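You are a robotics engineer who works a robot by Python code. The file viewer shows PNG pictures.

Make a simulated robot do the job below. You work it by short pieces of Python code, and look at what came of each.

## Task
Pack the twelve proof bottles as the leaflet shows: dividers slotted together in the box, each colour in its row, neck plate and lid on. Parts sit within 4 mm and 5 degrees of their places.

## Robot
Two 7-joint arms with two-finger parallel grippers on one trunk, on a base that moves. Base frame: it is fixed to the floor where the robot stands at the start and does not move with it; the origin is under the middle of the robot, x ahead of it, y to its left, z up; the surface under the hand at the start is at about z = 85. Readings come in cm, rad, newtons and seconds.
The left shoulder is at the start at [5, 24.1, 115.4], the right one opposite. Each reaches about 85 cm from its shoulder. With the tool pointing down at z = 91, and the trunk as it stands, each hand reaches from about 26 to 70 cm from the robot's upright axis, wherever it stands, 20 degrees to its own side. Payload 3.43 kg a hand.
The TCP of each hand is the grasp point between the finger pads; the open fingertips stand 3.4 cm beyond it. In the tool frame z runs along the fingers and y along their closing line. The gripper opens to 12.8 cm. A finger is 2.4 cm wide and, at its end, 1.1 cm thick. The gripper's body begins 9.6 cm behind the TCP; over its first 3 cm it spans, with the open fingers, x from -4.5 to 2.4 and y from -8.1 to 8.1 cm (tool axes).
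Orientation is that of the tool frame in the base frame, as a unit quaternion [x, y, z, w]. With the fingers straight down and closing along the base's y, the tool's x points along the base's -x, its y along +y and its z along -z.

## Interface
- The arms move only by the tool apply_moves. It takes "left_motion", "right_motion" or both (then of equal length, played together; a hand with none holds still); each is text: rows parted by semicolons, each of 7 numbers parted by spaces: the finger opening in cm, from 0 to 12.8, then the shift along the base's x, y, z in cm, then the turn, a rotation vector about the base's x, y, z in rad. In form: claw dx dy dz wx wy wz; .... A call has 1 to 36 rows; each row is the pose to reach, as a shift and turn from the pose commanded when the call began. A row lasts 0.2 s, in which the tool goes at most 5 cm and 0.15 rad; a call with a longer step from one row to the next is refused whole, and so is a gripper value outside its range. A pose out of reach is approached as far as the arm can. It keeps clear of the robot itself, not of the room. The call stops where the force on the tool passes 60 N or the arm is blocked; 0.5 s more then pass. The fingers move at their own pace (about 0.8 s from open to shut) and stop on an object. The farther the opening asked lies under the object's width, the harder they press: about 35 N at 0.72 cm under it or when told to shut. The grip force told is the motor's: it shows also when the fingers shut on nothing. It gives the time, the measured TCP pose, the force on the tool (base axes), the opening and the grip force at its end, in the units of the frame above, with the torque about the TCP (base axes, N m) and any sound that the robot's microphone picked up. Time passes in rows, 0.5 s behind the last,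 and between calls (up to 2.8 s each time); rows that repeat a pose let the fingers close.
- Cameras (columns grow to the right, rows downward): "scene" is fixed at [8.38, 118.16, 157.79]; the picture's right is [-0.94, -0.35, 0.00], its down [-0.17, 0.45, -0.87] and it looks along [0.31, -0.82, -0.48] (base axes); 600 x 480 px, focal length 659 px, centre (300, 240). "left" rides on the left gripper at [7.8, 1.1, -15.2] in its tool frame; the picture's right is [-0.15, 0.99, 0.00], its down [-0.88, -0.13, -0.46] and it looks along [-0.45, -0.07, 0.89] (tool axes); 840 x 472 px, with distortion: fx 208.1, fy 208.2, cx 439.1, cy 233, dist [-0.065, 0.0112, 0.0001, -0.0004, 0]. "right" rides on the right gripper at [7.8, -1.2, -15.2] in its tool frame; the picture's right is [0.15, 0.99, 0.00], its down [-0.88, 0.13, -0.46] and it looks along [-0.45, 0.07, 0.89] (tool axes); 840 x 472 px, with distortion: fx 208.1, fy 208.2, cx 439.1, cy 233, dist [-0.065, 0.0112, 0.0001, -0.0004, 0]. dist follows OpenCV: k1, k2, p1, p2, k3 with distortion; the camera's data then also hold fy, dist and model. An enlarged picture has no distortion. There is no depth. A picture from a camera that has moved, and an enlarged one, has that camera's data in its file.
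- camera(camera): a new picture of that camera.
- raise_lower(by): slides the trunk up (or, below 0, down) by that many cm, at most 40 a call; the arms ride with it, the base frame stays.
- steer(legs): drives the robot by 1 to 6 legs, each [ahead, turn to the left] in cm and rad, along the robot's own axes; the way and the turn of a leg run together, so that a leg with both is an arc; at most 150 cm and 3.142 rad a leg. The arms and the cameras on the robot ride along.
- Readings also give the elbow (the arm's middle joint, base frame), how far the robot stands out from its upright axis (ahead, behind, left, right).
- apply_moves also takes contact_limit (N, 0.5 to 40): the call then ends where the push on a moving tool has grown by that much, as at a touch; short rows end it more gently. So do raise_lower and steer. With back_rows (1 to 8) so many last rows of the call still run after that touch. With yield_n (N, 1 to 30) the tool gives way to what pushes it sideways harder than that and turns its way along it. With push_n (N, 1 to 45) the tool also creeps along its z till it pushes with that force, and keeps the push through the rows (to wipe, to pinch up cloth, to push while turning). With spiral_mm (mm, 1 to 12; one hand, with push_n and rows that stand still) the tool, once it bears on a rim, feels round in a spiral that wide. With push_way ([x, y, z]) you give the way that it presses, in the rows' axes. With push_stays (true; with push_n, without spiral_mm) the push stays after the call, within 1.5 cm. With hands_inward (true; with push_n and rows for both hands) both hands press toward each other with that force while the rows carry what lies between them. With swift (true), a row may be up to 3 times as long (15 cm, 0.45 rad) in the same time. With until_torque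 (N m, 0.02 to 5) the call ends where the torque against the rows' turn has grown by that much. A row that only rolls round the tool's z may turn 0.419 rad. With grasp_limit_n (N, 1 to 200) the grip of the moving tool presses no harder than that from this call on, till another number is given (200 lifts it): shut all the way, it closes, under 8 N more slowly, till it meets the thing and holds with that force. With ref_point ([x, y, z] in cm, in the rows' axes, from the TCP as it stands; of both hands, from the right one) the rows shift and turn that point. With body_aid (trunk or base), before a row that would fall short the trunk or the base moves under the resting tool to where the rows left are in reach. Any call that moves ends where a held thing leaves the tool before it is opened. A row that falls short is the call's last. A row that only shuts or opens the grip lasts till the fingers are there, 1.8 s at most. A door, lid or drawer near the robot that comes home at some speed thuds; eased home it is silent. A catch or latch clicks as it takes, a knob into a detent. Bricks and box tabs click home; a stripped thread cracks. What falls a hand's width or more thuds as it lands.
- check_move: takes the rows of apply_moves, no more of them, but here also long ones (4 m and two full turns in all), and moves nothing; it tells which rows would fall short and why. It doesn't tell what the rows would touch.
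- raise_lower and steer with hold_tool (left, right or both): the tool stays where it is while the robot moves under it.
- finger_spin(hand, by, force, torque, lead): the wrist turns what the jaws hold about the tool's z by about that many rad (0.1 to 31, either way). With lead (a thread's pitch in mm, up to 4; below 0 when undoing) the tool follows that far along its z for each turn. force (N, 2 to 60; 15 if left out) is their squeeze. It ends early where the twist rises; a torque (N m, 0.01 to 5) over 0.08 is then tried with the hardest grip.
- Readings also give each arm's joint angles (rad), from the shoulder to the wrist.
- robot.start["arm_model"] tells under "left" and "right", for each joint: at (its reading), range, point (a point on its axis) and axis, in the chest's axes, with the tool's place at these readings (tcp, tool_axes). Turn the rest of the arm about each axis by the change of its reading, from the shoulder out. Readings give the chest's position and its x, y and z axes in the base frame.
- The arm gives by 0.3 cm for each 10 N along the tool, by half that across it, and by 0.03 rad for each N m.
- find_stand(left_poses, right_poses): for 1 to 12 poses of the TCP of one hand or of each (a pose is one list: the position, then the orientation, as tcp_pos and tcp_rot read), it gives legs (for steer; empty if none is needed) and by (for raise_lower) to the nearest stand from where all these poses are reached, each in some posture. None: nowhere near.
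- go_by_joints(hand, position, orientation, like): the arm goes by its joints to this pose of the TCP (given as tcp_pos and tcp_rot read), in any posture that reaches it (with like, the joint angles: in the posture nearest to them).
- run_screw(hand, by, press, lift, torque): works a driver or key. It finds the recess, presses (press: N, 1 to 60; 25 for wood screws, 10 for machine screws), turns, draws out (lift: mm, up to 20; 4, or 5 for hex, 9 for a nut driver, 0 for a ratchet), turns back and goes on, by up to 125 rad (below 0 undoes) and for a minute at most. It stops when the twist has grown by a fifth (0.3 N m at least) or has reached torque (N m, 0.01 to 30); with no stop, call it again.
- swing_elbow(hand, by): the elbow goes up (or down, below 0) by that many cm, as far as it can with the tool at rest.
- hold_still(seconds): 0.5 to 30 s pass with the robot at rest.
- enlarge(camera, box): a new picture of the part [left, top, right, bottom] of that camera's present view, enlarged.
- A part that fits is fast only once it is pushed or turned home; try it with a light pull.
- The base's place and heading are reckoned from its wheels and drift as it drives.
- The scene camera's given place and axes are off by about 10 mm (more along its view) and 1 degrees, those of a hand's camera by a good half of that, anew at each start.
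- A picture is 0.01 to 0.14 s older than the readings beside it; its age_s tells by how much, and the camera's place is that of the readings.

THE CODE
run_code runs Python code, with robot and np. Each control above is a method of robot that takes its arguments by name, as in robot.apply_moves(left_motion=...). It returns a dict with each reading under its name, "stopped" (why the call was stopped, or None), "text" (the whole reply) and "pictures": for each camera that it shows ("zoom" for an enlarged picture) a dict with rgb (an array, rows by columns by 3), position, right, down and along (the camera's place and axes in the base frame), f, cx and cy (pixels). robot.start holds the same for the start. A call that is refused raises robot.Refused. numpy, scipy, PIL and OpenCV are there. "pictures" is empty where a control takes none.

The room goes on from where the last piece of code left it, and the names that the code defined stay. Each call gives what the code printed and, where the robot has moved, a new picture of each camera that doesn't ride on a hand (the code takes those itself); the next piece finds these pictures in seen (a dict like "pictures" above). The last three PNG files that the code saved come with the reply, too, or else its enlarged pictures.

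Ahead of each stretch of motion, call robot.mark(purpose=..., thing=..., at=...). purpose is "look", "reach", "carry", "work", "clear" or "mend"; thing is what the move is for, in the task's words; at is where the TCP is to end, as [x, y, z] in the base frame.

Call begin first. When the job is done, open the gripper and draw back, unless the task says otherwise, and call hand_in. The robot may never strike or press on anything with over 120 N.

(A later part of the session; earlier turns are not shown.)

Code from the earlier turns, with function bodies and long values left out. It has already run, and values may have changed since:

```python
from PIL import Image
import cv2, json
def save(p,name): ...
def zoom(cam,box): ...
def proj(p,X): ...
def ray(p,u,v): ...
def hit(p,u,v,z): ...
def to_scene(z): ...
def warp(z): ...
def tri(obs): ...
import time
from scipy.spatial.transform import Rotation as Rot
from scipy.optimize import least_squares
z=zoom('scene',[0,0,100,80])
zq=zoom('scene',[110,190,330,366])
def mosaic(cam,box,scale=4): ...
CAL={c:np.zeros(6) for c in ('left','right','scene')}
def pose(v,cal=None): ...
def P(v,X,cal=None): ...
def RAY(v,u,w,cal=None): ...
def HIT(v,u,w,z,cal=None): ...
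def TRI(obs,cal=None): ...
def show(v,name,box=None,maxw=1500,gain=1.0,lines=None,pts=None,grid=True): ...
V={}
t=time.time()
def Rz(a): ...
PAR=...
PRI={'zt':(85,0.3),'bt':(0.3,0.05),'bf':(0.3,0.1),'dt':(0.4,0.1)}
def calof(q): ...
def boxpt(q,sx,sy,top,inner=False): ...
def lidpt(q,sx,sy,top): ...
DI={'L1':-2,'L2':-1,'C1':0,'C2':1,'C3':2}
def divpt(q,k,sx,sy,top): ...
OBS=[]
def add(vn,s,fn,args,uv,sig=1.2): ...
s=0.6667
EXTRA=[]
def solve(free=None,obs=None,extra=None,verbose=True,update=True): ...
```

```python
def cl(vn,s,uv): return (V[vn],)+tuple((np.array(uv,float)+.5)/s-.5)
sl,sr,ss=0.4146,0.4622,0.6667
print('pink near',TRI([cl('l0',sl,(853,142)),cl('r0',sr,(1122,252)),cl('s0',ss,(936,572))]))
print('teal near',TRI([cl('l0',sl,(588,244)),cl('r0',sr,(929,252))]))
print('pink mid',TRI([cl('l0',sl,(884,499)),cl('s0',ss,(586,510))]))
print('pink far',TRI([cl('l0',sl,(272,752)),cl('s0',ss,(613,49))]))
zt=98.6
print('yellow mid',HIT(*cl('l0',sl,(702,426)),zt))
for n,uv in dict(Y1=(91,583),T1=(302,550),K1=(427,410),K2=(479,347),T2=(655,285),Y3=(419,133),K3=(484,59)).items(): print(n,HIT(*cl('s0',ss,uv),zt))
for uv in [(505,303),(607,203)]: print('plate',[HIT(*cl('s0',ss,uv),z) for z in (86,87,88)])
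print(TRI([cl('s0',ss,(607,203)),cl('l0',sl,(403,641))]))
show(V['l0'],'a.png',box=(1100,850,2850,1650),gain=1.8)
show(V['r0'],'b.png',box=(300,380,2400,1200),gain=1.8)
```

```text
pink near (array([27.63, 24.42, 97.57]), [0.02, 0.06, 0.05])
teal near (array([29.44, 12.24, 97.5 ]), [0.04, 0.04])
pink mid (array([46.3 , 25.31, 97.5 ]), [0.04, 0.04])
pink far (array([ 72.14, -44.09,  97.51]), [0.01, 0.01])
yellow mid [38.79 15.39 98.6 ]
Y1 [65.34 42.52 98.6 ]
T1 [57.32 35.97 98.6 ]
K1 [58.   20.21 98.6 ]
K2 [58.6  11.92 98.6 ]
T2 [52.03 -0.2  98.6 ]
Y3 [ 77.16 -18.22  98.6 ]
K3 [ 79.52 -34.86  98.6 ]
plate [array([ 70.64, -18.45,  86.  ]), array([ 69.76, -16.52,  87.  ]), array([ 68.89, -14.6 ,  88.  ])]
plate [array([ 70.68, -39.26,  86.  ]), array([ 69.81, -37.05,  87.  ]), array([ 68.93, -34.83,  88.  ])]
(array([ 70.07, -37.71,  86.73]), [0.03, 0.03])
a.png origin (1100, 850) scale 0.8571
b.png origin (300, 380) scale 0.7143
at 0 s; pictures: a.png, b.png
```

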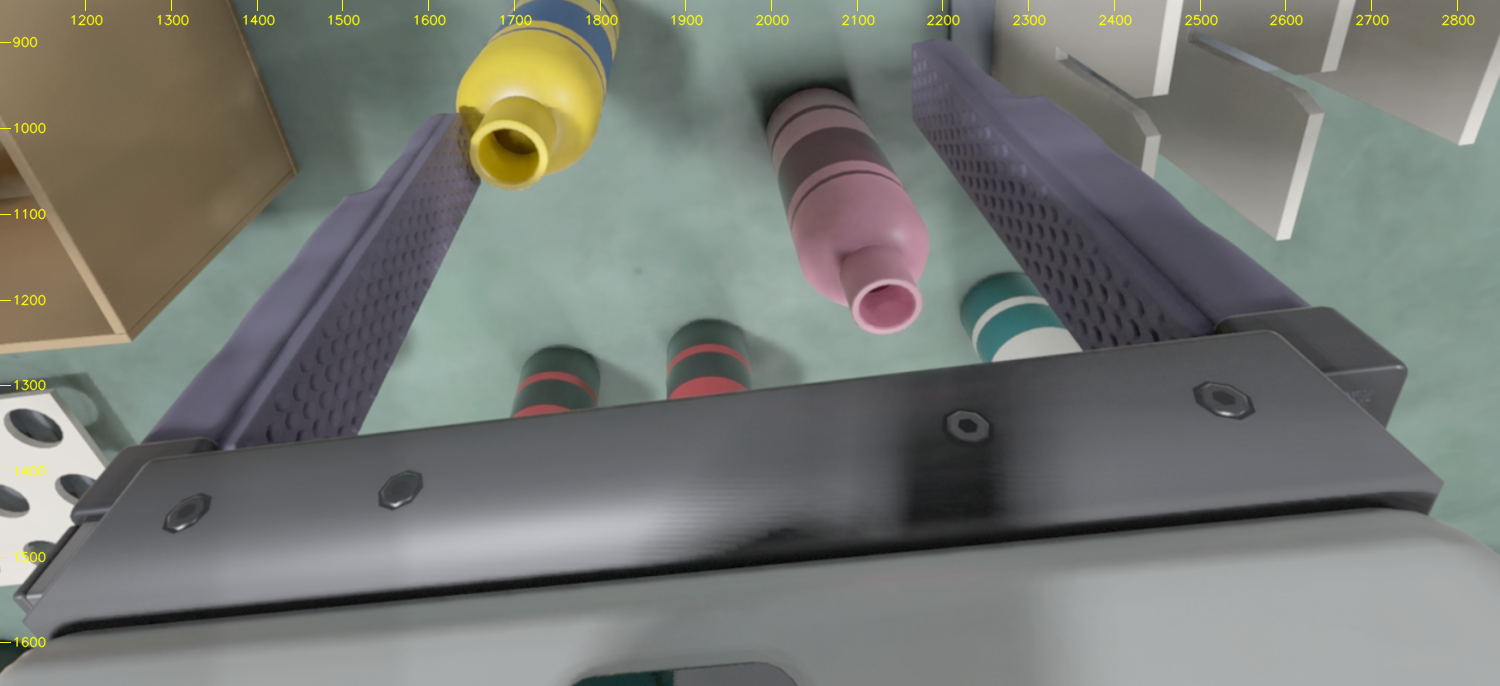

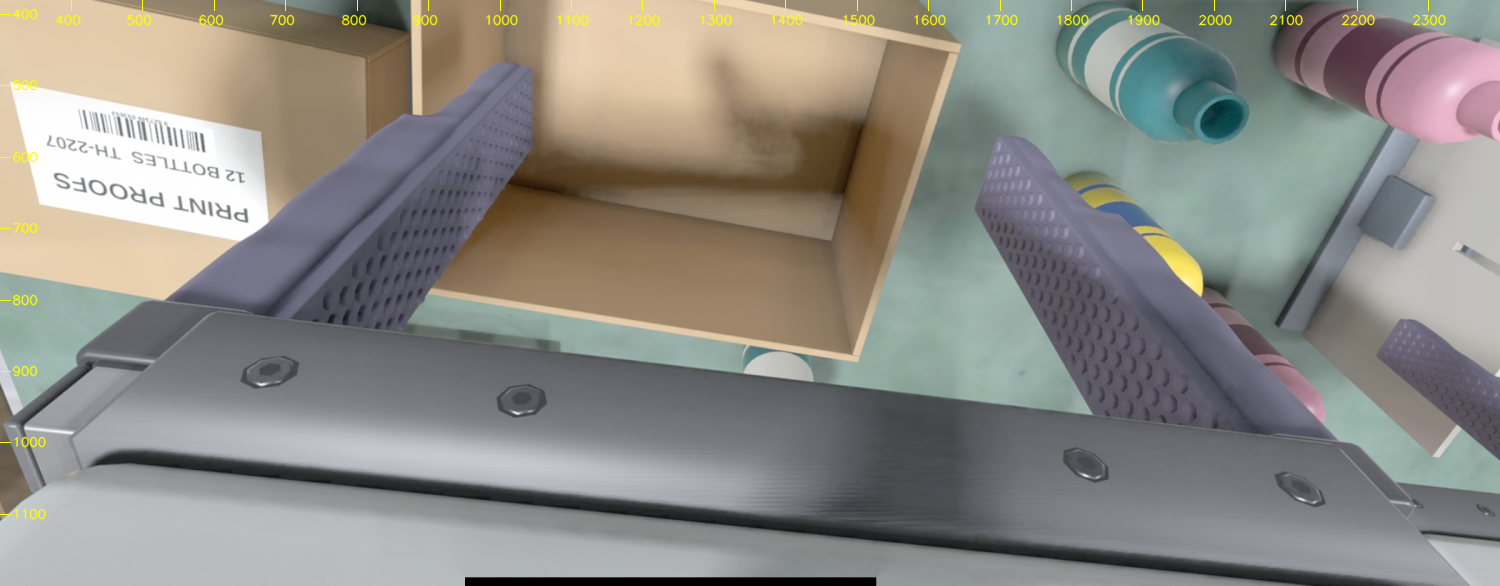

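```python
ST=robot.start
def tool(r,h): return np.array(r[h+'_tcp_pos'],float),Rot.from_quat(r[h+'_tcp_rot']).as_matrix()
TP={'l0':tool(ST,'left'),'r0':tool(ST,'right')}
print(TP)
def tpt(q,T,loc): return T[0]+T[1]@np.array(loc,float)
def tip(q,T,sx,sy,w): return tpt(q,T,[sx*q['fw'],sy*w/2,q['fz']])
def screw(q,T,i): return tpt(q,T,[q['sx'],[-q['s2'],-q['s1'],q['s1'],q['s2']][i],q['sz']])
PAR.update(fw=1.15,fz=3.4,sx=2.,s1=3.,s2=5.5,sz=-10.,oH=12.8); PRI.update(fw=(1.15,.1),fz=(3.4,.05))
def addc(vn,org,s,fn,args,uv,sig=1.2): OBS.append((vn,fn,args,(np.array(uv,float)+.5)/s-.5+org,sig/s))
T=TP['l0']; o_=(1100,850); s=.8571
for a,uv in [((1,-1),(459,113)),((1,1),(913,45)),((-1,1),(913,118))]: addc('l0',o_,s,tip,(T,)+a+(12.82,),uv,2.5)
for i,uv in enumerate([(187,513),(400,490),(967,426),(1224,400)]): addc('l0',o_,s,screw,(T,i),uv,2.5)
o_=(300,380); s=.7143
for a,uv in [((1,1),(1400,320)),((-1,1),(1377,355))]: addc('r0',o_,s,tip,(T,)+a+(12.82,),uv,2.5)
for i,uv in enumerate([(1417,504),(1486,510)]): addc('r0',o_,s,screw,(T,i),uv,2)
T=TP['r0']
for a,uv in [((1,-1),(531,69)),((-1,-1),(531,150)),((1,1),(998,137)),((-1,1),(976,206))]: addc('r0',o_,s,tip,(T,)+a+(12.82,),uv,2.5)
for i,uv in enumerate([(270,371),(521,400),(1086,465),(1300,489)]): addc('r0',o_,s,screw,(T,i),uv,2.5)
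def bottop(q,n): return np.array([q[n+'x'],q[n+'y'],q['zt']+q['oH']])
BO={'P1':[('l0',sl,(853,142)),('r0',sr,(1122,252)),('s0',ss,(936,572))],'T1':[('l0',sl,(588,244)),('r0',sr,(929,252))],'P2':[('l0',sl,(884,499)),('s0',ss,(586,510))],'P3':[('l0',sl,(272,752)),('s0',ss,(613,49))],
'Y1':[('l0',sl,(702,426))],'Y2':[('s0',ss,(91,583))],'T2':[('s0',ss,(302,550))],'K1':[('s0',ss,(427,410))],'K2':[('s0',ss,(479,347))],'T3':[('s0',ss,(655,285))],'Y3':[('s0',ss,(419,133))],'K3':[('s0',ss,(484,59))]}
for n,l in BO.items():
    X=HIT(*cl(*l[0]),97.5); PAR[n+'x'],PAR[n+'y']=X[:2]
    for vn,s,uv in l: add(vn,s,bottop,(n,),uv,1.2)
o=solve()
for (vn,fn,a,uv,sg) in OBS:
    e=P(V[vn],fn(PAR,*a))[0]-uv
    if np.abs(e/sg).max()>1.8: print(vn,fn.__name__,a[-3:],e)
```

```text
{'l0': (array([39.41, 19.72, 99.92]), array([[-1., -0.,  0.],
       [-0.,  1., -0.],
       [ 0., -0., -1.]])), 'r0': (array([ 29.6 ,  -7.03, 110.49]), array([[-1.,  0.,  0.],
       [ 0.,  1.,  0.],
       [ 0.,  0., -1.]]))}
rms 0.57 n 239
zt=84.915(0.122)  bx=35.829(0.067)  by=-10.300(0.054)  ba=-0.048(0.003)  bW=16.072(0.065)  bL=21.613(0.079)  bH=11.955(0.087)  bt=0.300(0.045)  bf=0.340(0.087)  lx=42.498(0.124)  ly=-37.821(0.125)  la=-0.074(0.004)  lW=17.346(0.099)  lL=22.537(0.114)  lH=5.256(0.098)  rx=36.335(0.064)  ry=42.110(0.091)  ra=-0.000(0.003)  rs=4.500(0.025)  rb=0.430(0.133)  dL=20.531(0.084)  dC=15.235(0.060)  dH=11.027(0.070)  dt=0.365(0.025)  L1dy=0.001(0.029)  L1dx=-0.019(0.025)  L1tl=0.001(0.004)  L2dy=-0.002(0.027)  L2dx=-0.014(0.022)  L2tl=0.001(0.004)  C1dy=-0.002(0.026)  C1dx=0.005(0.021)  C1tl=-0.000(0.003)  C2dy=0.005(0.027)  C2dx=0.007(0.021)  C2tl=-0.002(0.004)  C3dy=-0.002(0.028)  C3dx=0.022(0.026)  C3tl=-0.003(0.004)  left0=0.004(0.002)  left1=-0.016(0.001)  left2=0.013(0.002)  left3=-0.162(0.024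)  left4=-0.159(0.049)  left5=-0.283(0.080)  right0=-0.007(0.002)  right1=0.006(0.001)  right2=-0.002(0.001)  right3=-0.038(0.019)  right4=0.397(0.052)  right5=-0.501(0.083)  scene0=-0.002(0.001)  scene1=0.000(0.002)  scene2=-0.013(0.002)  scene3=-0.597(0.220)  scene4=0.438(0.189)  scene5=2.153(0.426)  fw=1.121(0.029)  fz=3.403(0.049)  sx=2.289(0.052)  s1=2.904(0.019)  s2=5.287(0.029)  sz=-10.335(0.081)  oH=12.708(0.102)  P1x=27.713(0.052)  P1y=24.157(0.052)  T1x=29.435(0.056)  T1y=12.028(0.052)  P2x=46.250(0.096)  P2y=24.952(0.075)  P3x=71.615(0.247)  P3y=-44.085(0.397)  Y1x=39.253(0.090)  Y1y=14.758(0.076)  Y2x=66.271(0.177)  Y2y=40.600(0.175)  T2x=58.125(0.145)  T2y=34.010(0.159)  K1x=58.748(0.149)  K1y=18.048(0.174)  K2x=59.315(0.155)  K2y=9.649(0.194)  T3x=52.613(0.143)  T3y=-2.591(0.222)  Y3x=77.984(0.253)  Y3y=-20.990(0.353)  K3x=80.310(0.283)  K3y=-37.867(0.447)
r0 boxpt (-1, -1, 0) [ 8.9  -3.35]
at 0 s; pictures: none, as the robot has not moved
```

```python
from scipy.ndimage import map_coordinates, gaussian_filter1d
def obox(c,Rm,half): return (np.array(c,float),np.array(Rm,float),np.array(half,float))
def occluded(o,X,boxes,eps=0.06):
    X=np.atleast_2d(X); out=np.zeros(len(X),bool)
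    for c,Rm,h in boxes:
        a=(o-c)@Rm; d=(X-o)@Rm; hh=np.maximum(h-eps,0.01)
        with np.errstate(divide='ignore',invalid='ignore'):
            t1=(-hh-a)/d; t2=(hh-a)/d
        tn=np.minimum(t1,t2).max(1); tf=np.maximum(t1,t2).min(1)
        out|=(tn<tf)&(tn<1)&(tf>0)
    return out
def box_solids(q):
    Rm=Rz(q['ba']); c=np.array([q['bx'],q['by'],q['zt']+q['bH']/2]); t=q['bt']
    return [obox(c+Rm@[s*(q['bW']-t)/2,0,0],Rm,[t/2,q['bL']/2,q['bH']/2]) for s in(-1,1)]+[obox(c+Rm@[0,s*(q['bL']-t)/2,0],Rm,[q['bW']/2,t/2,q['bH']/2]) for s in(-1,1)]+[obox([q['bx'],q['by'],q['zt']+q['bf']/2],Rm,[q['bW']/2,q['bL']/2,q['bf']/2])]
def lid_solids(q): return [obox([q['lx'],q['ly'],q['zt']+q['lH']/2],Rz(q['la']),[q['lW']/2,q['lL']/2,q['lH']/2])]
def rack_solids(q,ks): return [obox((divpt(q,k,0,0,0)+divpt(q,k,0,0,1))/2,Rz(q['ra']),[(q['dL'] if k[0]=='L' else q['dC'])/2,q['dt']/2,q['dH']/2]) for k in ks]
def hand_solids(T,w):
    p,Rm=T; out=[obox(p+Rm@[-1,0,-15],Rm,[3.6,8.3,5.6]),obox(p+Rm@[0,0,-17],Rm,[4.2,8.3,4.6])]
    for s in(-1,1): out+=[obox(p+Rm@[0,s*(w/2+.6),-3],Rm,[1.45,.85,6.7]),obox(p+Rm@[0,s*(w/2+.9),-5],Rm,[1.5,1.2,5])]
    return out
BOT=list(BO)
def bot_solids(q,ns): return [obox([q[n+'x'],q[n+'y'],q['zt']+6.4],Rz(a),[2.3,1.7,6.5]) for n in ns for a in (0,np.pi/2)]
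def find_edge(v,A,B,solids=(),w=6,step=14,t0=0.04,t1=0.96,thr=2.0,pol=0):
    a,b=P(v,[A,B]); o,Rm=pose(v)
    if ((np.array([A,B])-o)@Rm[:,2]).min()<1: return np.zeros((0,2))
    n=int(np.clip(np.linalg.norm(b-a)*(t1-t0)/step,3,60)); ts=np.linspace(t0,t1,n)
    X=A+ts[:,None]*(B-A); X=X[~occluded(o,X,solids)]
    if not len(X): return np.zeros((0,2))
    uv=P(v,X); d=(b-a)/np.linalg.norm(b-a); nr=np.array([-d[1],d[0]]); H,W=v['rgb'].shape[:2]
    ss_=np.arange(-w-4,w+4.01,0.5); al=np.arange(-4,4.1,1.); out=[]
    for p in uv:
        if not(w+10<p[0]<W-w-10 and w+10<p[1]<H-w-10): continue
        G=p+ss_[:,None,None]*nr+al[None,:,None]*d
        x0,y0=int(p[0])-w-10,int(p[1])-w-10; sub=v['rgb'][y0:y0+2*w+21,x0:x0+2*w+21].astype(np.float32)
        if (sub.sum(2)==0).mean()>0.02: continue
        pr=np.stack([map_coordinates(sub[...,c],[G[...,1]-y0,G[...,0]-x0],order=1,mode='nearest').mean(1) for c in range(3)],1)
        gg=gaussian_filter1d(pr,2,axis=0,order=1)*2; g=np.linalg.norm(gg,axis=1)
        if pol: g=g*(np.sign(gg.sum(1))==pol)
        cand=[i for i in range(8,len(g)-8) if g[i]>=g[i-1] and g[i]>g[i+1] and g[i]>thr]
        if not cand: continue
        gm=max(g[i] for i in cand); cand=[i for i in cand if g[i]>0.3*gm]
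        i=min(cand,key=lambda i:abs(ss_[i])); den=g[i-1]-2*g[i]+g[i+1]
        out.append(p+(ss_[i]+0.5*0.5*(g[i-1]-g[i+1])/den)*nr)
    out=np.array(out).reshape(-1,2)
    if len(out)>=4:
        tt=(out-a)@d; e=(out-a)@nr; best=None
        for i in range(len(out)):
            for j in range(i+2,len(out),2):
                m=(e[j]-e[i])/(tt[j]-tt[i]); inl=np.abs(e-e[i]-m*(tt-tt[i]))<0.7
                if best is None or inl.sum()>best.sum(): best=inl
        out=out[best] if best.sum()>=max(3,0.45*len(out)) else out[:0]
    else: out=out[:0]
    return out
EDG={}  # key -> (view, fn, argsA, argsB, two image points, sigma)
def reg_edge(vn,fn,a,b,solids,key=None,sig=0.7,**kw):
    pts=find_edge(V[vn],fn(PAR,*a),fn(PAR,*b),solids,**kw); key=key or (vn,fn.__name__,str(a),str(b))
    EDG.pop(key,None)
    if len(pts)<3: return 0
    m=pts.mean(0); d=np.linalg.svd(pts-m)[2][0]; t=(pts-m)@d
    EDG[key]=(vn,fn,a,b,np.array([m+d*t.min()*.8,m+d*t.max()*.8]),sig*np.sqrt(1+4/len(pts)),pts); return len(pts)
def edge_res(q,cal,keys=None):
    r=[]
    for k in (keys if keys is not None else EDG):
        vn,fn,a,b,pts,sg,_=EDG[k]; A,B=P(V[vn],[fn(q,*a),fn(q,*b)],cal); d=(B-A)/np.linalg.norm(B-A)
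        r.append((pts-A)@np.array([-d[1],d[0]])/sg)
    return np.concatenate(r) if r else np.zeros(0)
CY=[(-1,-1),(-1,1),(1,1),(1,-1)]
def box_edges(vn,sol,fn=boxpt,**kw):
    for i in range(4):
        a,b=CY[i],CY[(i+1)%4]
        for e in [(1,),(1,True),(0,),(0,True)]: reg_edge(vn,fn,a+e,b+e,sol,**kw)
        reg_edge(vn,fn,a+(0,),a+(1,),sol,**kw)
def lid_edges(vn,sol,fn=lidpt,**kw):
    for i in range(4):
        a,b=CY[i],CY[(i+1)%4]
        for e in [(1,),(0,)]: reg_edge(vn,fn,a+e,b+e,sol,**kw)
        reg_edge(vn,fn,a+(0,),a+(1,),sol,**kw)
def rack_edges(vn,sol,ks,**kw):
    cy=pose(V[vn])[0][1]
    for k in ks:
        for sy in(-1,1):
            reg_edge(vn,divpt,(k,-1,sy,1),(k,1,sy,1),sol,**kw)
            for sx in(-1,1): reg_edge(vn,divpt,(k,sx,sy,0),(k,sx,sy,1),sol,**kw)
        sy=1 if cy>divpt(PAR,k,0,0,0)[1] else -1
        reg_edge(vn,divpt,(k,-1,sy,0),(k,1,sy,0),sol,**kw)
def show_edges(vn,name,box=None,**kw):
    ks=[k for k in EDG if EDG[k][0]==vn]
    show(V[vn],name,box,lines=[[EDG[k][1](PAR,*EDG[k][2]),EDG[k][1](PAR,*EDG[k][3])] for k in ks],pts=np.concatenate([EDG[k][6] for k in ks]),**kw)
def bad_edges(th=2.0,drop=False):
    for k in list(EDG):
        e=edge_res(PAR,CAL,[k])
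        if np.abs(e).max()>th:
            print('bad',k[:4],(e*EDG[k][5]).round(1),len(EDG[k][6]))
            if drop: EDG.pop(k)
EXTRA[:]=[edge_res]
sol=box_solids(PAR)+lid_solids(PAR)+rack_solids(PAR,DI)+hand_solids(TP['l0'],12.8)+hand_solids(TP['r0'],12.8)+bot_solids(PAR,BOT)
for it in range(2):
    for vn in('l0','r0'): box_edges(vn,sol,w=5-it); lid_edges(vn,sol,w=5-it)
    for vn in('l0','r0','s0'): rack_edges(vn,sol,DI,w=4-it)
    o=solve(verbose=False)
bad_edges(2.2,True); o=solve()
show_edges('l0','a.png'); show_edges('r0','b.png')
```

```text
bad ('l0', 'divpt', "('L2', -1, 1, 0)", "('L2', -1, 1, 1)") [-2.2 -2.5] 5
bad ('l0', 'divpt', "('C1', -1, 1, 0)", "('C1', -1, 1, 1)") [-1.9 -2.1] 8
bad ('l0', 'divpt', "('C2', -1, 1, 0)", "('C2', -1, 1, 1)") [-1.5 -1.8] 15
bad ('r0', 'divpt', "('C1', -1, 1, 0)", "('C1', -1, 1, 1)") [0.6 2.2] 4
bad ('s0', 'divpt', "('L1', -1, 1, 0)", "('L1', -1, 1, 1)") [1.6 1.9] 16
bad ('s0', 'divpt', "('L2', -1, 1, 0)", "('L2', -1, 1, 1)") [1.8 1.7] 15
bad ('s0', 'divpt', "('C1', -1, 1, 0)", "('C1', -1, 1, 1)") [2.5 2.6] 17
bad ('s0', 'divpt', "('C2', -1, 1, 0)", "('C2', -1, 1, 1)") [2.3 3.1] 17
rms 0.7 n 451
zt=84.771(0.087)  bx=35.850(0.043)  by=-10.285(0.022)  ba=-0.047(0.001)  bW=16.240(0.018)  bL=21.550(0.024)  bH=12.119(0.031)  bt=0.380(0.007)  bf=0.438(0.035)  lx=42.479(0.061)  ly=-37.867(0.060)  la=-0.074(0.001)  lW=17.267(0.029)  lL=22.631(0.043)  lH=5.380(0.032)  rx=36.301(0.050)  ry=42.102(0.044)  ra=-0.001(0.001)  rs=4.496(0.014)  rb=0.596(0.052)  dL=20.566(0.030)  dC=15.276(0.022)  dH=11.015(0.027)  dt=0.418(0.006)  L1dy=0.002(0.027)  L1dx=-0.003(0.016)  L1tl=-0.001(0.002)  L2dy=0.004(0.025)  L2dx=-0.004(0.015)  L2tl=-0.002(0.002)  C1dy=-0.012(0.026)  C1dx=0.002(0.015)  C1tl=-0.001(0.003)  C2dy=0.005(0.025)  C2dx=0.004(0.015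)  C2tl=-0.002(0.003)  C3dy=0.001(0.027)  C3dx=0.002(0.016)  C3tl=-0.002(0.002)  left0=0.004(0.001)  left1=-0.016(0.001)  left2=0.014(0.001)  left3=-0.167(0.016)  left4=-0.171(0.038)  left5=-0.298(0.078)  right0=-0.009(0.001)  right1=0.006(0.001)  right2=-0.002(0.001)  right3=-0.039(0.018)  right4=0.375(0.039)  right5=-0.495(0.081)  scene0=-0.004(0.001)  scene1=0.000(0.001)  scene2=-0.015(0.001)  scene3=-0.552(0.138)  scene4=0.271(0.107)  scene5=2.045(0.165)  fw=1.122(0.029)  fz=3.400(0.049)  sx=2.302(0.045)  s1=2.903(0.017)  s2=5.286(0.025)  sz=-10.337(0.081)  oH=12.872(0.057)  P1x=27.692(0.050)  P1y=24.145(0.047)  T1x=29.430(0.056)  T1y=12.033(0.050)  P2x=46.214(0.078)  P2y=24.953(0.069)  P3x=71.551(0.169)  P3y=-43.931(0.253)  Y1x=39.228(0.087)  Y1y=14.769(0.074)  Y2x=66.208(0.118)  Y2y=40.664(0.125)  T2x=58.073(0.106)  T2y=34.050(0.129)  K1x=58.700(0.112)  K1y=18.102(0.157)  K2x=59.268(0.118)  K2y=9.714(0.175)  T3x=52.579(0.116)  T3y=-2.541(0.200)  Y3x=77.904(0.176)  Y3y=-20.783(0.275)  K3x=80.223(0.198)  K3y=-37.602(0.335)
a.png origin (0, 0) scale 0.4146
b.png origin (0, 0) scale 0.4622
at 0 s; pictures: a.png, b.png
```

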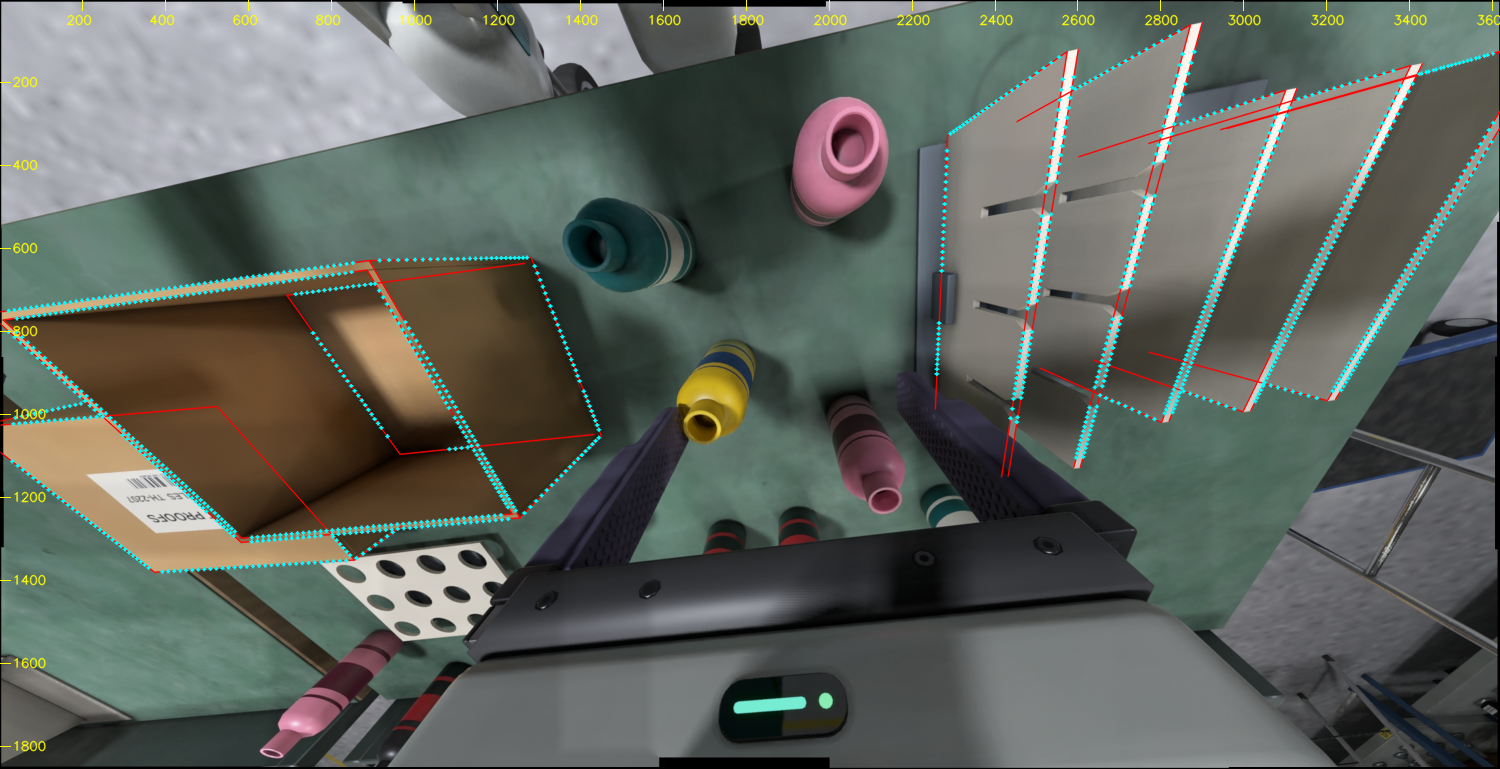

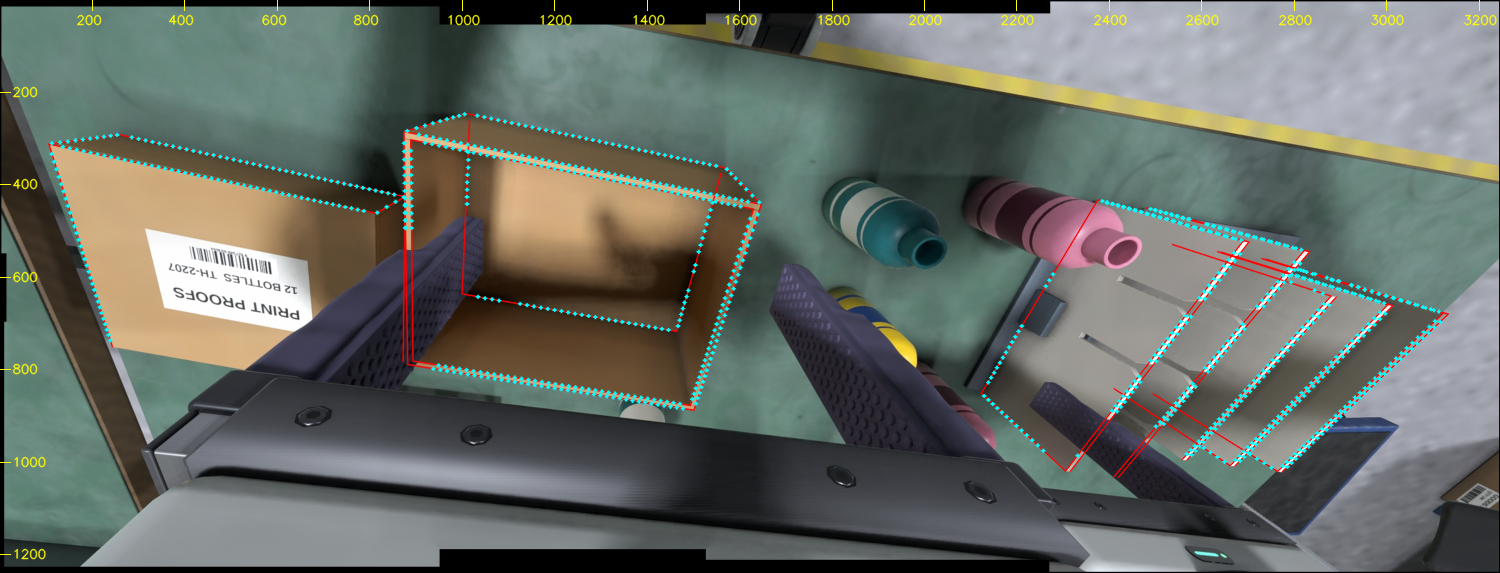

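```python
def ortho(v,O,ex,ey,xr,yr,ppc=60,name=None,gain=1,lines=None,ret=False,st=1):
    O,ex,ey=[np.array(a,float) for a in (O,ex,ey)]
    xs=np.arange(xr[0],xr[1],1/ppc); ys=np.arange(yr[1],yr[0],-1/ppc)
    G=O+xs[None,:,None]*ex+ys[:,None,None]*ey
    uv=P(v,G.reshape(-1,3)).reshape(len(ys),len(xs),2).astype(np.float32)
    im=cv2.remap(v['rgb'],uv[...,0],uv[...,1],cv2.INTER_CUBIC)
    if ret: return im,xs,ys
    if gain!=1: im=(255*(im/255.)**(1/gain)).astype(np.uint8)
    im=np.ascontiguousarray(im)
    f=lambda p:(int(round((p[0]-xr[0])*ppc*16)),int(round((yr[1]-p[1])*ppc*16)))
    for ln in (lines or []):
        for a,b in zip(ln[:-1],ln[1:]): cv2.line(im,f(a),f(b),(255,0,0),1,cv2.LINE_AA,4)
    for x in np.arange(np.ceil(xr[0]/st)*st,xr[1],st):
        X=int(round((x-xr[0])*ppc)); cv2.line(im,(X,0),(X,10),(255,255,0),1); cv2.putText(im,'%g'%x,(X-8,24),0,0.42,(255,255,0),1,cv2.LINE_AA)
    for y in np.arange(np.ceil(yr[0]/st)*st,yr[1],st):
        Y=int(round((yr[1]-y)*ppc)); cv2.line(im,(0,Y),(10,Y),(255,255,0),1); cv2.putText(im,'%g'%y,(12,Y+4),0,0.42,(255,255,0),1,cv2.LINE_AA)
    if name: Image.fromarray(im).save(name)
    return im
ortho(V['s0'],divpt(PAR,'C3',0,1,0),[-1,0,0],[0,0,1],(-9,9),(-1,12),70,'a.png')
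ortho(V['s0'],divpt(PAR,'L2',0,1,0),[-1,0,0],[0,0,1],(-11,11),(6,12),65,'b.png')
ortho(V['l0'],divpt(PAR,'L1',0,-1,0),[1,0,0],[0,0,1],(-11,11),(-1,12),65,'c.png',gain=1.3)
```

```text
at 0 s; pictures: a.png, b.png, c.png
```

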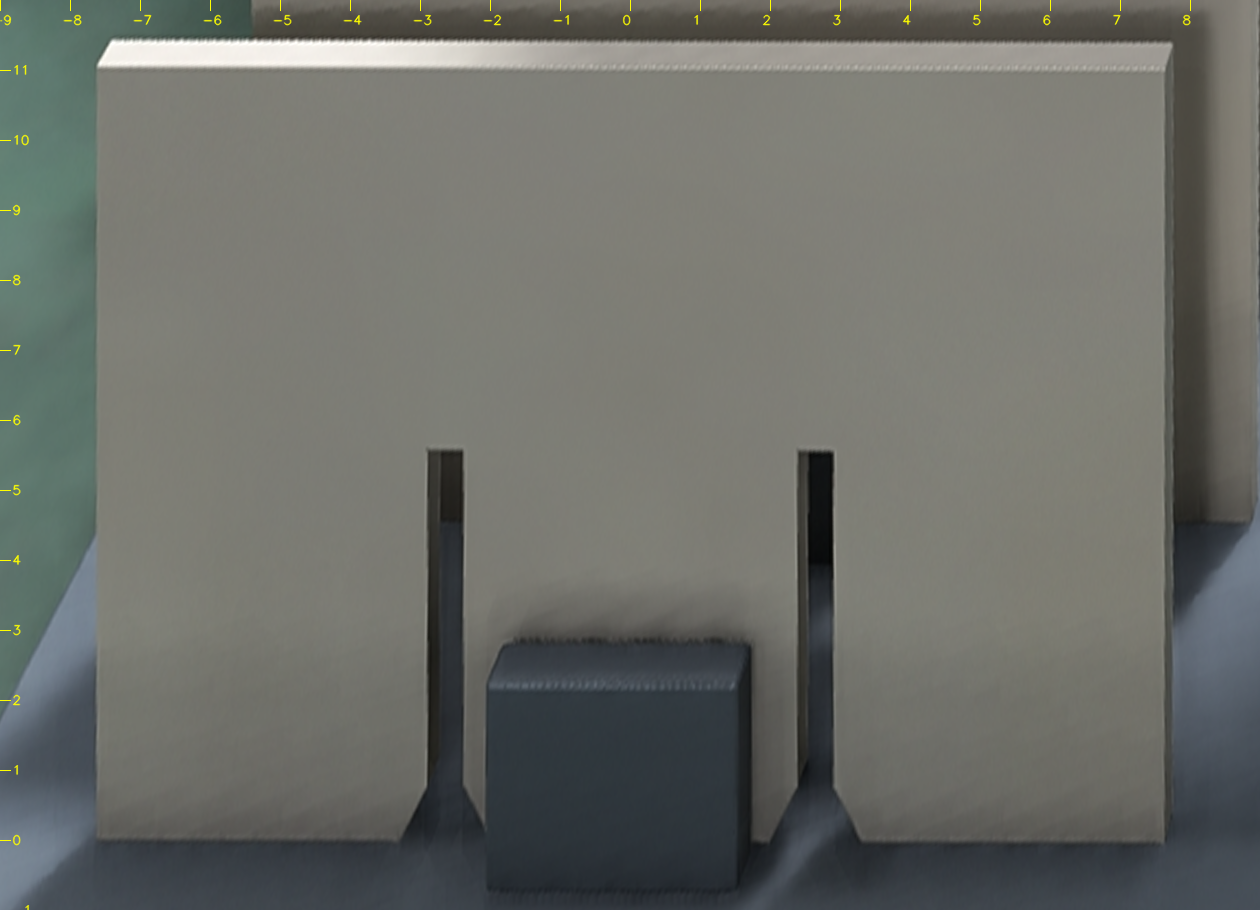

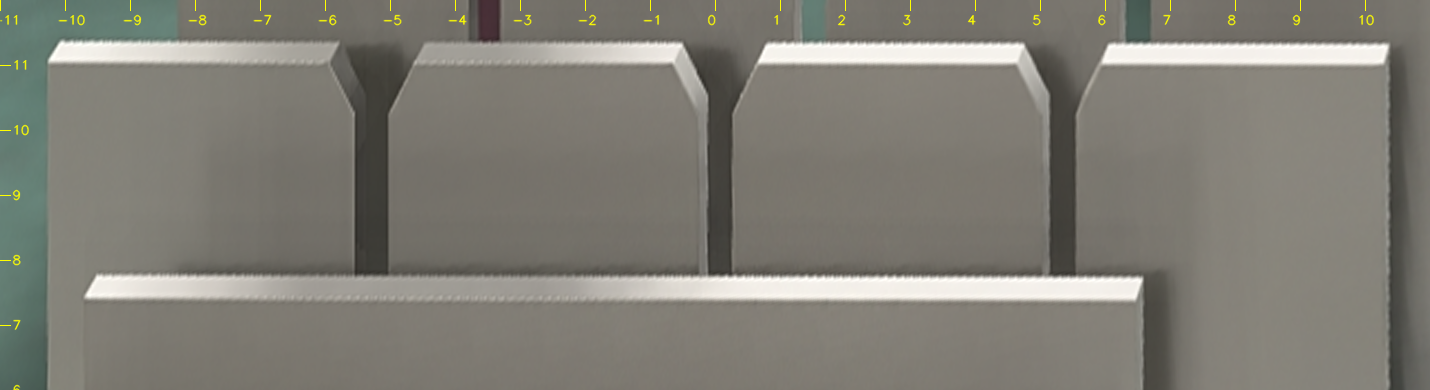

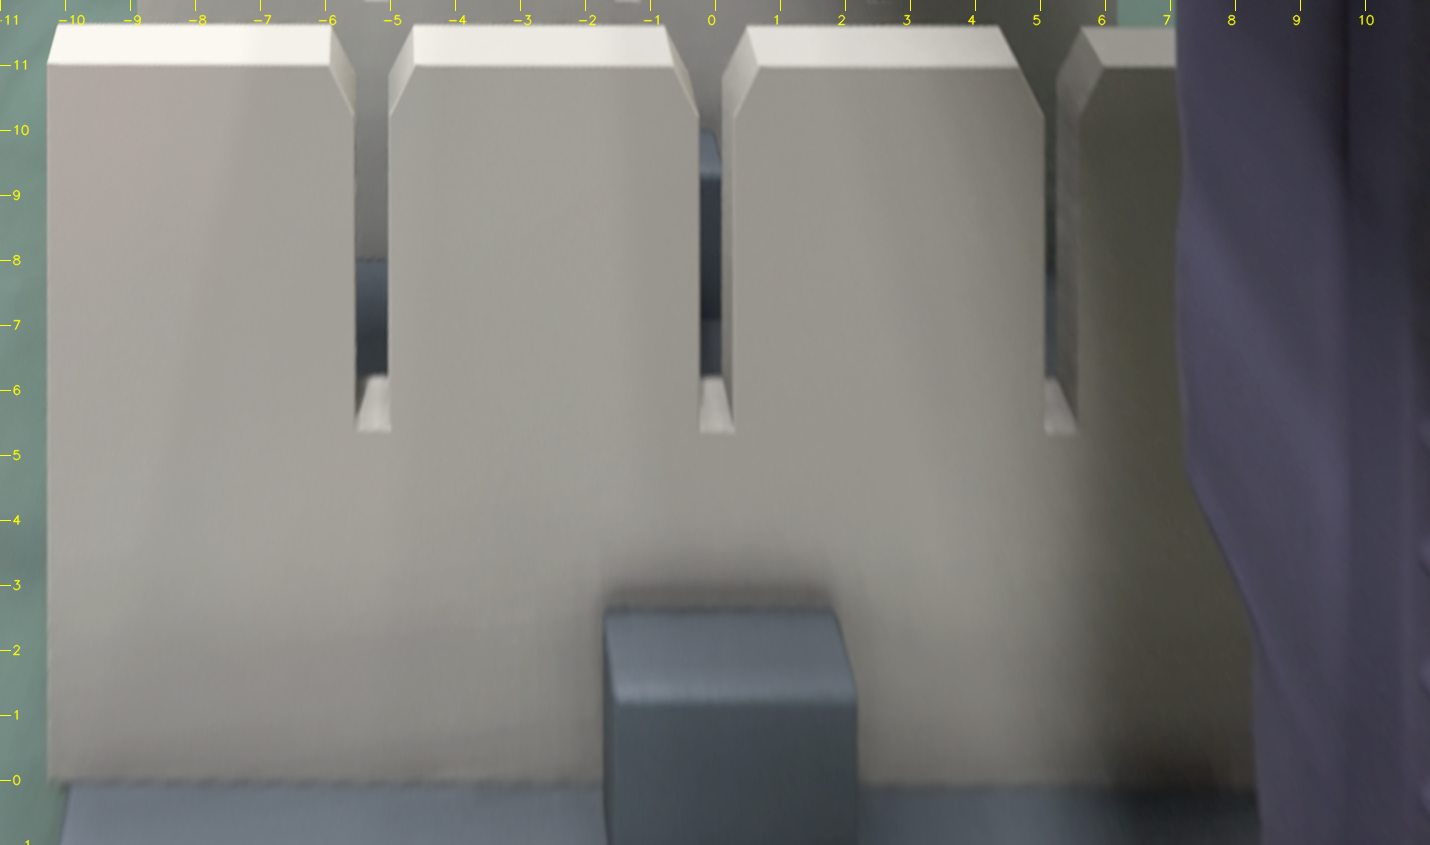

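```python
R_DOWN=np.array([[-1,0,0],[0,1,0],[0,0,-1.]])
def down(yaw=0.,pitch=0.):  # pitch>0: fingers lean forward (along the yawed +x)
    return Rz(yaw)@Rot.from_rotvec([0,-pitch,0]).as_matrix()@R_DOWN
LAST=dict(ST); GW={'left':12.8,'right':12.8}
def cur(h): return tool(LAST,h)
def yaw_of(Rm): return float(np.arctan2(-Rm[0,1],Rm[1,1]))
def rv(Rm): return Rot.from_matrix(Rm).as_rotvec()
def path(h,wps,v=4.0,w=0.13,acc=0.34,rad=3.0,hold=0,start=None):
    p0,R0=start or cur(h); pts=[np.r_[GW[h],0,0,0,0,0,0]]; Rl=R0; gl=GW[h]; rads=[0]
    for wp in wps:
        p,Rm,g=wp[:3]; Rl=Rl if Rm is None else Rm; gl=gl if g is None else g
        r_=rv(Rl@R0.T); prev=pts[-1][4:]; n=np.linalg.norm(r_)
        if n>1e-6:
            alt=r_*(1-2*np.pi/n)
            if np.linalg.norm(alt-prev)<np.linalg.norm(r_-prev): r_=alt
        pts.append(np.r_[gl,np.array(p,float)-p0,r_]); rads.append(wp[3] if len(wp)>3 else rad)
    pts=np.array(pts); D=[pts[0]]
    for i in range(1,len(pts)-1):
        a,b,c=pts[i-1:i+2]; la=np.linalg.norm((b-a)[1:4]); lc=np.linalg.norm((c-b)[1:4])
        s_=b+(a-b)*min(rads[i]/max(la,1e-6),.5 if i>1 else .9); e=b+(c-b)*min(rads[i]/max(lc,1e-6),.5 if i<len(pts)-2 else .9)
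        D+=list(np.linspace(D[-1],s_,20)[1:]); D+=[(1-t)**2*s_+2*t*(1-t)*b+t*t*e for t in np.linspace(0,1,20)[1:]]
    D+=list(np.linspace(D[-1],pts[-1],20)[1:]); D=np.array(D); dd=np.diff(D,axis=0)
    m=np.r_[0,np.cumsum(np.maximum(np.maximum(np.linalg.norm(dd[:,1:4],axis=1)/v,np.linalg.norm(dd[:,4:],axis=1)/w),1e-7))]
    n=1
    while True:
        sp=np.minimum(1,acc*np.minimum(np.arange(1,n+1),np.arange(n,0,-1)))
        if sp.sum()>=m[-1]: break
        n+=1
    ts=np.cumsum(sp)/sp.sum()*m[-1]
    rows=np.stack([np.interp(ts,m,D[:,j]) for j in range(7)],1)
    return np.vstack([rows]+[rows[-1:]]*hold)
def txt(rows): return '; '.join('%.2f %.3f %.3f %.3f %.4f %.4f %.4f'%tuple(r) for r in rows)
def pad(rows,n): return np.vstack([rows]+[rows[-1:]]*(n-len(rows)))
def args_of(left,right):
    n=max(len(x) for x in (left,right) if x is not None); a={}
    if left is not None: a['left_motion']=txt(pad(left,n))
    if right is not None: a['right_motion']=txt(pad(right,n))
    return a
def rep(r,hs=('left','right')):
    print('t',r['time'],'stopped:',r['stopped'],*[f'| {k}: {r[k]}' for k in r if 'sound' in k.lower() or 'heard' in k.lower()])
    for h in hs:
        p,Rm=tool(r,h); print(' ',h,p,'yaw %.3f'%yaw_of(Rm),'z-axis',np.round(Rm[:,2]*1000),'w',r[h+'_gripper_width'],'gf',r[h+'_grasp_force'],'F',r[h+'_ft_force'],'M',r[h+'_moment'],'q',np.round(r[h+'_joint angles'],2))
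    extra=[l for l in r['text'].split('\n') if l.split(':')[0] not in ST and l.strip()]
    if extra: print('  ',extra)
def move(left=None,right=None,**kw):
    global LAST
    r=robot.apply_moves(**args_of(left,right),**kw); LAST=r
    if left is not None: GW['left']=float(left[-1][0])
    if right is not None: GW['right']=float(right[-1][0])
    rep(r,[h for h,x in (('left',left),('right',right)) if x is not None]); return r
def check(left=None,right=None):
    r=robot.check_move(**args_of(left,right)); print(r['text']); return r
def lrows(h,poses):
    p0,R0=cur(h); return np.array([np.r_[GW[h],np.array(p)-p0,rv(Rm@R0.T)] for p,Rm in poses])
for sg in (1,-1):
    print(sg); check(left=lrows('left',[([36.3,33.1,103],down(0)),([36.3,33.1,95.6],down(0)),([36.3,33.1,110],down(0)),([38.5,-10.3,110],down(sg*np.pi/2-.047)),([38.5,-10.3,95.5],down(sg*np.pi/2-.047)),([33.2,-10.3,95.5],down(sg*np.pi/2-.047))]),right=lrows('right',[([36,-40,111],down(0))]))
check(left=lrows('left',[([36.3,51.1,95.6],down(0)),([36.3,51.1,110],down(0)),([35.6,-15.6,110],down(-.047)),([35.6,-15.6,95.5],down(-.047))]),right=lrows('right',[([36,-40,111],down(0))]))
```

```text
1
every row is in reach
-1
every row is in reach
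left hand would fall short: row 3 (row 3: the arm would meet the robot's body; short by 2.1 cm and 0.0 rad; the last pose is in reach with the trunk moved by 5.0 cm; with body_aid the robot looks for a place from which the rows are in reach)
at 0 s; pictures: scene
```

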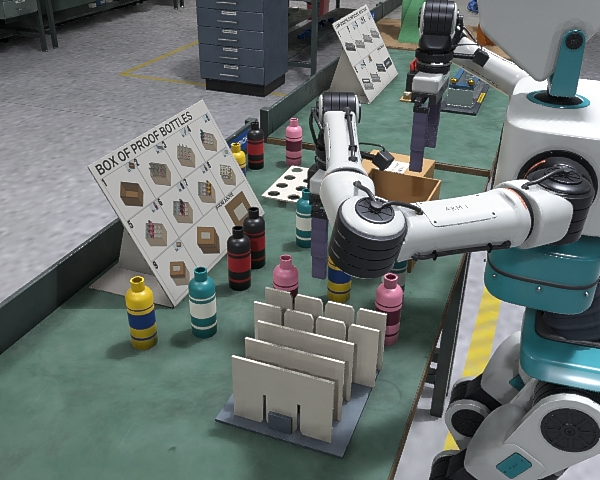

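```python
def bl(x,y,z=0.): return np.array([PAR['bx'],PAR['by'],0])+Rz(PAR['ba'])@np.array([x,y,z])
for dz in (5,7):
    for nm,p,Rm in [('C3',bl(0,-5.3,95.8),down(-.047)),('Ymid',bl(0,-7.95,100),down(0)),('Yfar',bl(5.3,-7.95,100),down(0)),('Knear',bl(-5.3,-2.65,100),down(0)),('Kmid',bl(0,-2.65,100),down(0)),('Pnear',bl(-5.3,2.65,100),down(0)),('L near',bl(-2.65,0,95.5),down(-np.pi/2))]:
        print(dz,nm,end=': '); check(left=lrows('left',[([36,10,112-dz],down(0)),(p+[0,0,14-dz],Rm),(p-[0,0,dz],Rm)]),right=lrows('right',[([36,-42,111],down(0))]))
print([HIT(*cl('l0',sl,uv),PAR['zt']) for uv in [(0,224),(880,1)]])
```

```text
5 C3: every row is in reach
5 Ymid: left hand would fall short: row 2, 3 (row 2: the arm would meet the robot's body; short by 2.7 cm and 0.0 rad; no clear posture reaches the last pose from here; it does with the tool turned by [-0.262, 0.0, 0.0] rad about the base axes; with body_aid the robot looks for a place from which the rows are in reach)
5 Yfar: left hand would fall short: row 2, 3 (row 2: the arm would meet the robot's body; short by 3.8 cm and 0.0 rad; no clear posture reaches the last pose from here; it does with the tool turned by [-0.262, 0.0, 0.0] rad about the base axes; with body_aid the robot looks for a place from which the rows are in reach)
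5 Knear: every row is in reach
5 Kmid: every row is in reach
5 Pnear: every row is in reach
5 L near: every row is in reach
7 C3: every row is in reach
7 Ymid: left hand would fall short: row 2, 3 (row 2: the arm would meet the robot's body; short by 2.2 cm and 0.0 rad; no clear posture reaches the last pose from here; it does with the tool turned by [-0.262, 0.0, 0.0] rad about the base axes; with body_aid the robot looks for a place from which the rows are in reach)
7 Yfar: left hand would fall short: row 2, 3 (row 2: the arm would meet the robot's body; short by 3.5 cm and 0.0 rad; no clear posture reaches the last pose from here; it does with the tool turned by [-0.262, 0.0, 0.0] rad about the base axes; with body_aid the robot looks for a place from which the rows are in reach)
7 Knear: every row is in reach
7 Kmid: every row is in reach
7 Pnear: every row is in reach
7 L near: every row is in reach
[array([ 19.36, -38.98,  84.77]), array([18.64, 28.78, 84.77])]
at 0 s; pictures: scene
```

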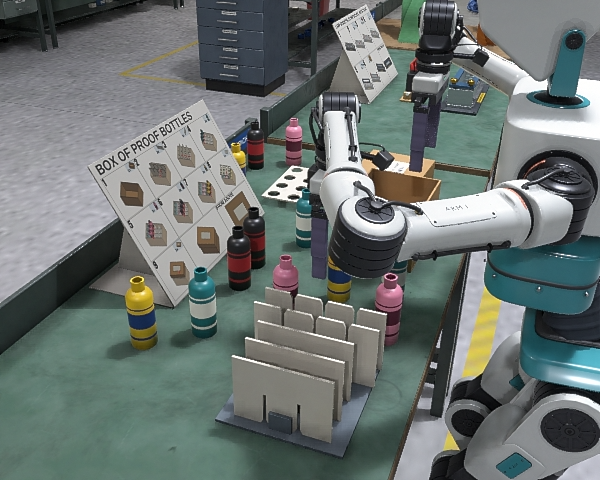

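```python
g=divpt(PAR,'L1',0,0,1); g[2]=95.6
robot.mark(purpose='reach',thing='first long divider',at=list(map(float,g)))
LAST=robot.raise_lower(by=5.5); rep(LAST)
lw=path('left',[(g+[0,0,7.5],down(0),2.6),(g,None,2.6)],v=3.2,hold=0)
rw=path('right',[([36,-38,110],down(0),4.6)],v=3.6)
print(len(lw),len(rw)); print(lw)
r=move(left=lw,right=rw)
```

```text
t 1.3 stopped: None
  left [ 39.47  19.71 105.44] yaw 0.002 z-axis [    0.    -2. -1000.] w 12.82 gf 0.0 F [0.7, 0.4, 0.4] M [-0.04, -0.01, 0.0] q [ 1.64  0.86 -1.37  2.03  1.72 -1.78  1.19]
  right [ 29.7   -6.99 115.97] yaw -0.000 z-axis [    0.     0. -1000.] w 12.82 gf 0.1 F [-0.5, -0.5, -0.1] M [0.0, 0.02, 0.0] q [ 1.85  0.43 -1.18  2.04 -1.09  1.88 -1.4 ]
9 11
[[12.08 -0.23  0.95 -0.17  0.    0.   -0.  ]
 [10.63 -0.68  2.85 -0.5   0.    0.   -0.  ]
 [ 8.49 -1.34  5.65 -0.99  0.    0.   -0.  ]
 [ 6.36 -2.01  8.45 -1.48  0.    0.   -0.  ]
 [ 4.24 -2.67 11.24 -2.02  0.    0.   -0.  ]
 [ 2.74 -3.14 13.2  -3.97  0.    0.   -0.  ]
 [ 2.6  -3.19 13.39 -6.86  0.    0.   -0.  ]
 [ 2.6  -3.19 13.39 -8.85  0.    0.   -0.  ]
 [ 2.6  -3.19 13.39 -9.84  0.    0.   -0.  ]]
t 4.0 stopped: None
  left [36.04 33.1  95.72] yaw 0.002 z-axis [   -6.     2. -1000.] w 2.63 gf 0.1 F [-0.4, -0.5, -0.7] M [-0.03, -0.02, -0.01] q [ 1.4   1.32 -1.44  2.15  1.52 -1.57  0.83]
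  right [ 35.8  -38.12 109.97] yaw -0.000 z-axis [    0.     0. -1000.] w 4.62 gf 0.1 F [0.2, 0.4, 0.0] M [-0.01, 0.01, -0.01] q [ 1.72  1.37 -1.31  2.   -1.36  1.93 -2.46]
   ["left joints allow a turn about the tool's z of: [3.84, -2.094]", "right joints allow a turn about the tool's z of: [5.411, -0.524]"]
at 4 s; pictures: scene
```

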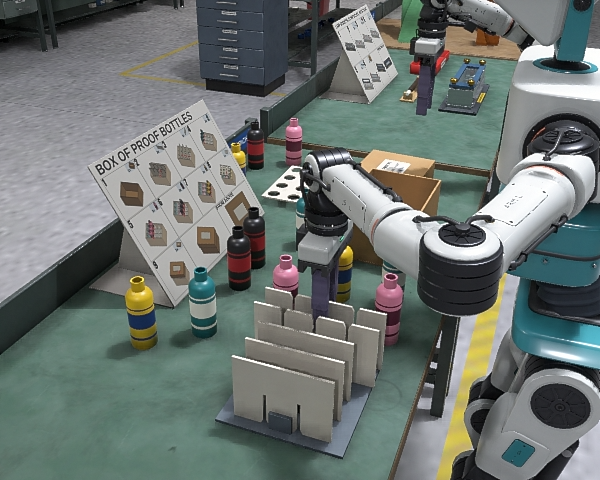

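```python
print(LAST['text'])
RD={'l0':ST,'r0':ST}
def snap(vn,box,scale=4):
    cam={'l':'left','r':'right','s':'scene'}[vn[0]]
    V[vn]=mosaic(cam,box,scale); RD[vn]={k:x for k,x in LAST.items() if k!='pictures'}
    if cam!='scene': TP[vn]=tool(LAST,cam)
    return V[vn]
snap('l1',[60,0,840,350],4); snap('r1',[230,40,800,340],5); snap('s1',[215,120,450,465],5)
for vn in ('l0','l1','r0','r1'):
    p,Rm=TP[vn]; print(vn,Rm.T@(V[vn]['pos0']-p),np.round(rv(Rm.T@V[vn]['R0']),4).tolist())
show(V['l1'],'a.png'); show(V['r1'],'b.png'); show(V['s1'],'c.png')
```

```text
time: 4.0
left_tcp_pos: [36.04, 33.1, 95.72]
left_tcp_rot: [-0.001, 1.0, 0.001, -0.003]
left_ft_force: [-0.4, -0.5, -0.7]
left_moment: [-0.03, -0.02, -0.01]
left_gripper_width: 2.63
left_grasp_force: 0.1
left_joint angles: [1.395, 1.323, -1.436, 2.149, 1.517, -1.567, 0.826]
left_elbow: [14.18, 53.83, 119.47]
right_tcp_pos: [35.8, -38.12, 109.97]
right_tcp_rot: [0.0, 1.0, 0.0, 0.0]
right_ft_force: [0.2, 0.4, 0.0]
right_moment: [-0.01, 0.01, -0.01]
right_gripper_width: 4.62
right_grasp_force: 0.1
right_joint angles: [1.723, 1.37, -1.307, 2.005, -1.36, 1.932, -2.464]
right_elbow: [12.74, -53.99, 122.76]
left joints allow a turn about the tool's z of: [3.84, -2.094]
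right joints allow a turn about the tool's z of: [5.411, -0.524]
trunk travel left (down, up): [-38.0, 2.1]
robot x, y, heading: [-0.09, -0.04, -0.001]
stands out: [41.1, 28.0, 60.1, 60.5]
chest position: [-0.01, 0.01, 121.03]
chest axes: [[1.0, 0.0, 0.0], [0.0, 1.0, -0.0001], [0.0, 0.0001, 1.0]]
l0 [  7.95   1.06 -15.2 ] [-0.3503, -0.4032, 1.6814]
l1 [  7.83   1.12 -15.16] [-0.3517, -0.4076, 1.6812]
r0 [  7.65  -1.33 -15.38] [-0.3887, -0.3369, 1.3966]
r1 [  7.67  -1.11 -15.46] [-0.3874, -0.3346, 1.3965]
a.png origin (0, 0) scale 0.4422
b.png origin (0, 0) scale 0.4754
c.png origin (0, 0) scale 0.6961
at 4 s; pictures: a.png, b.png, c.png
```

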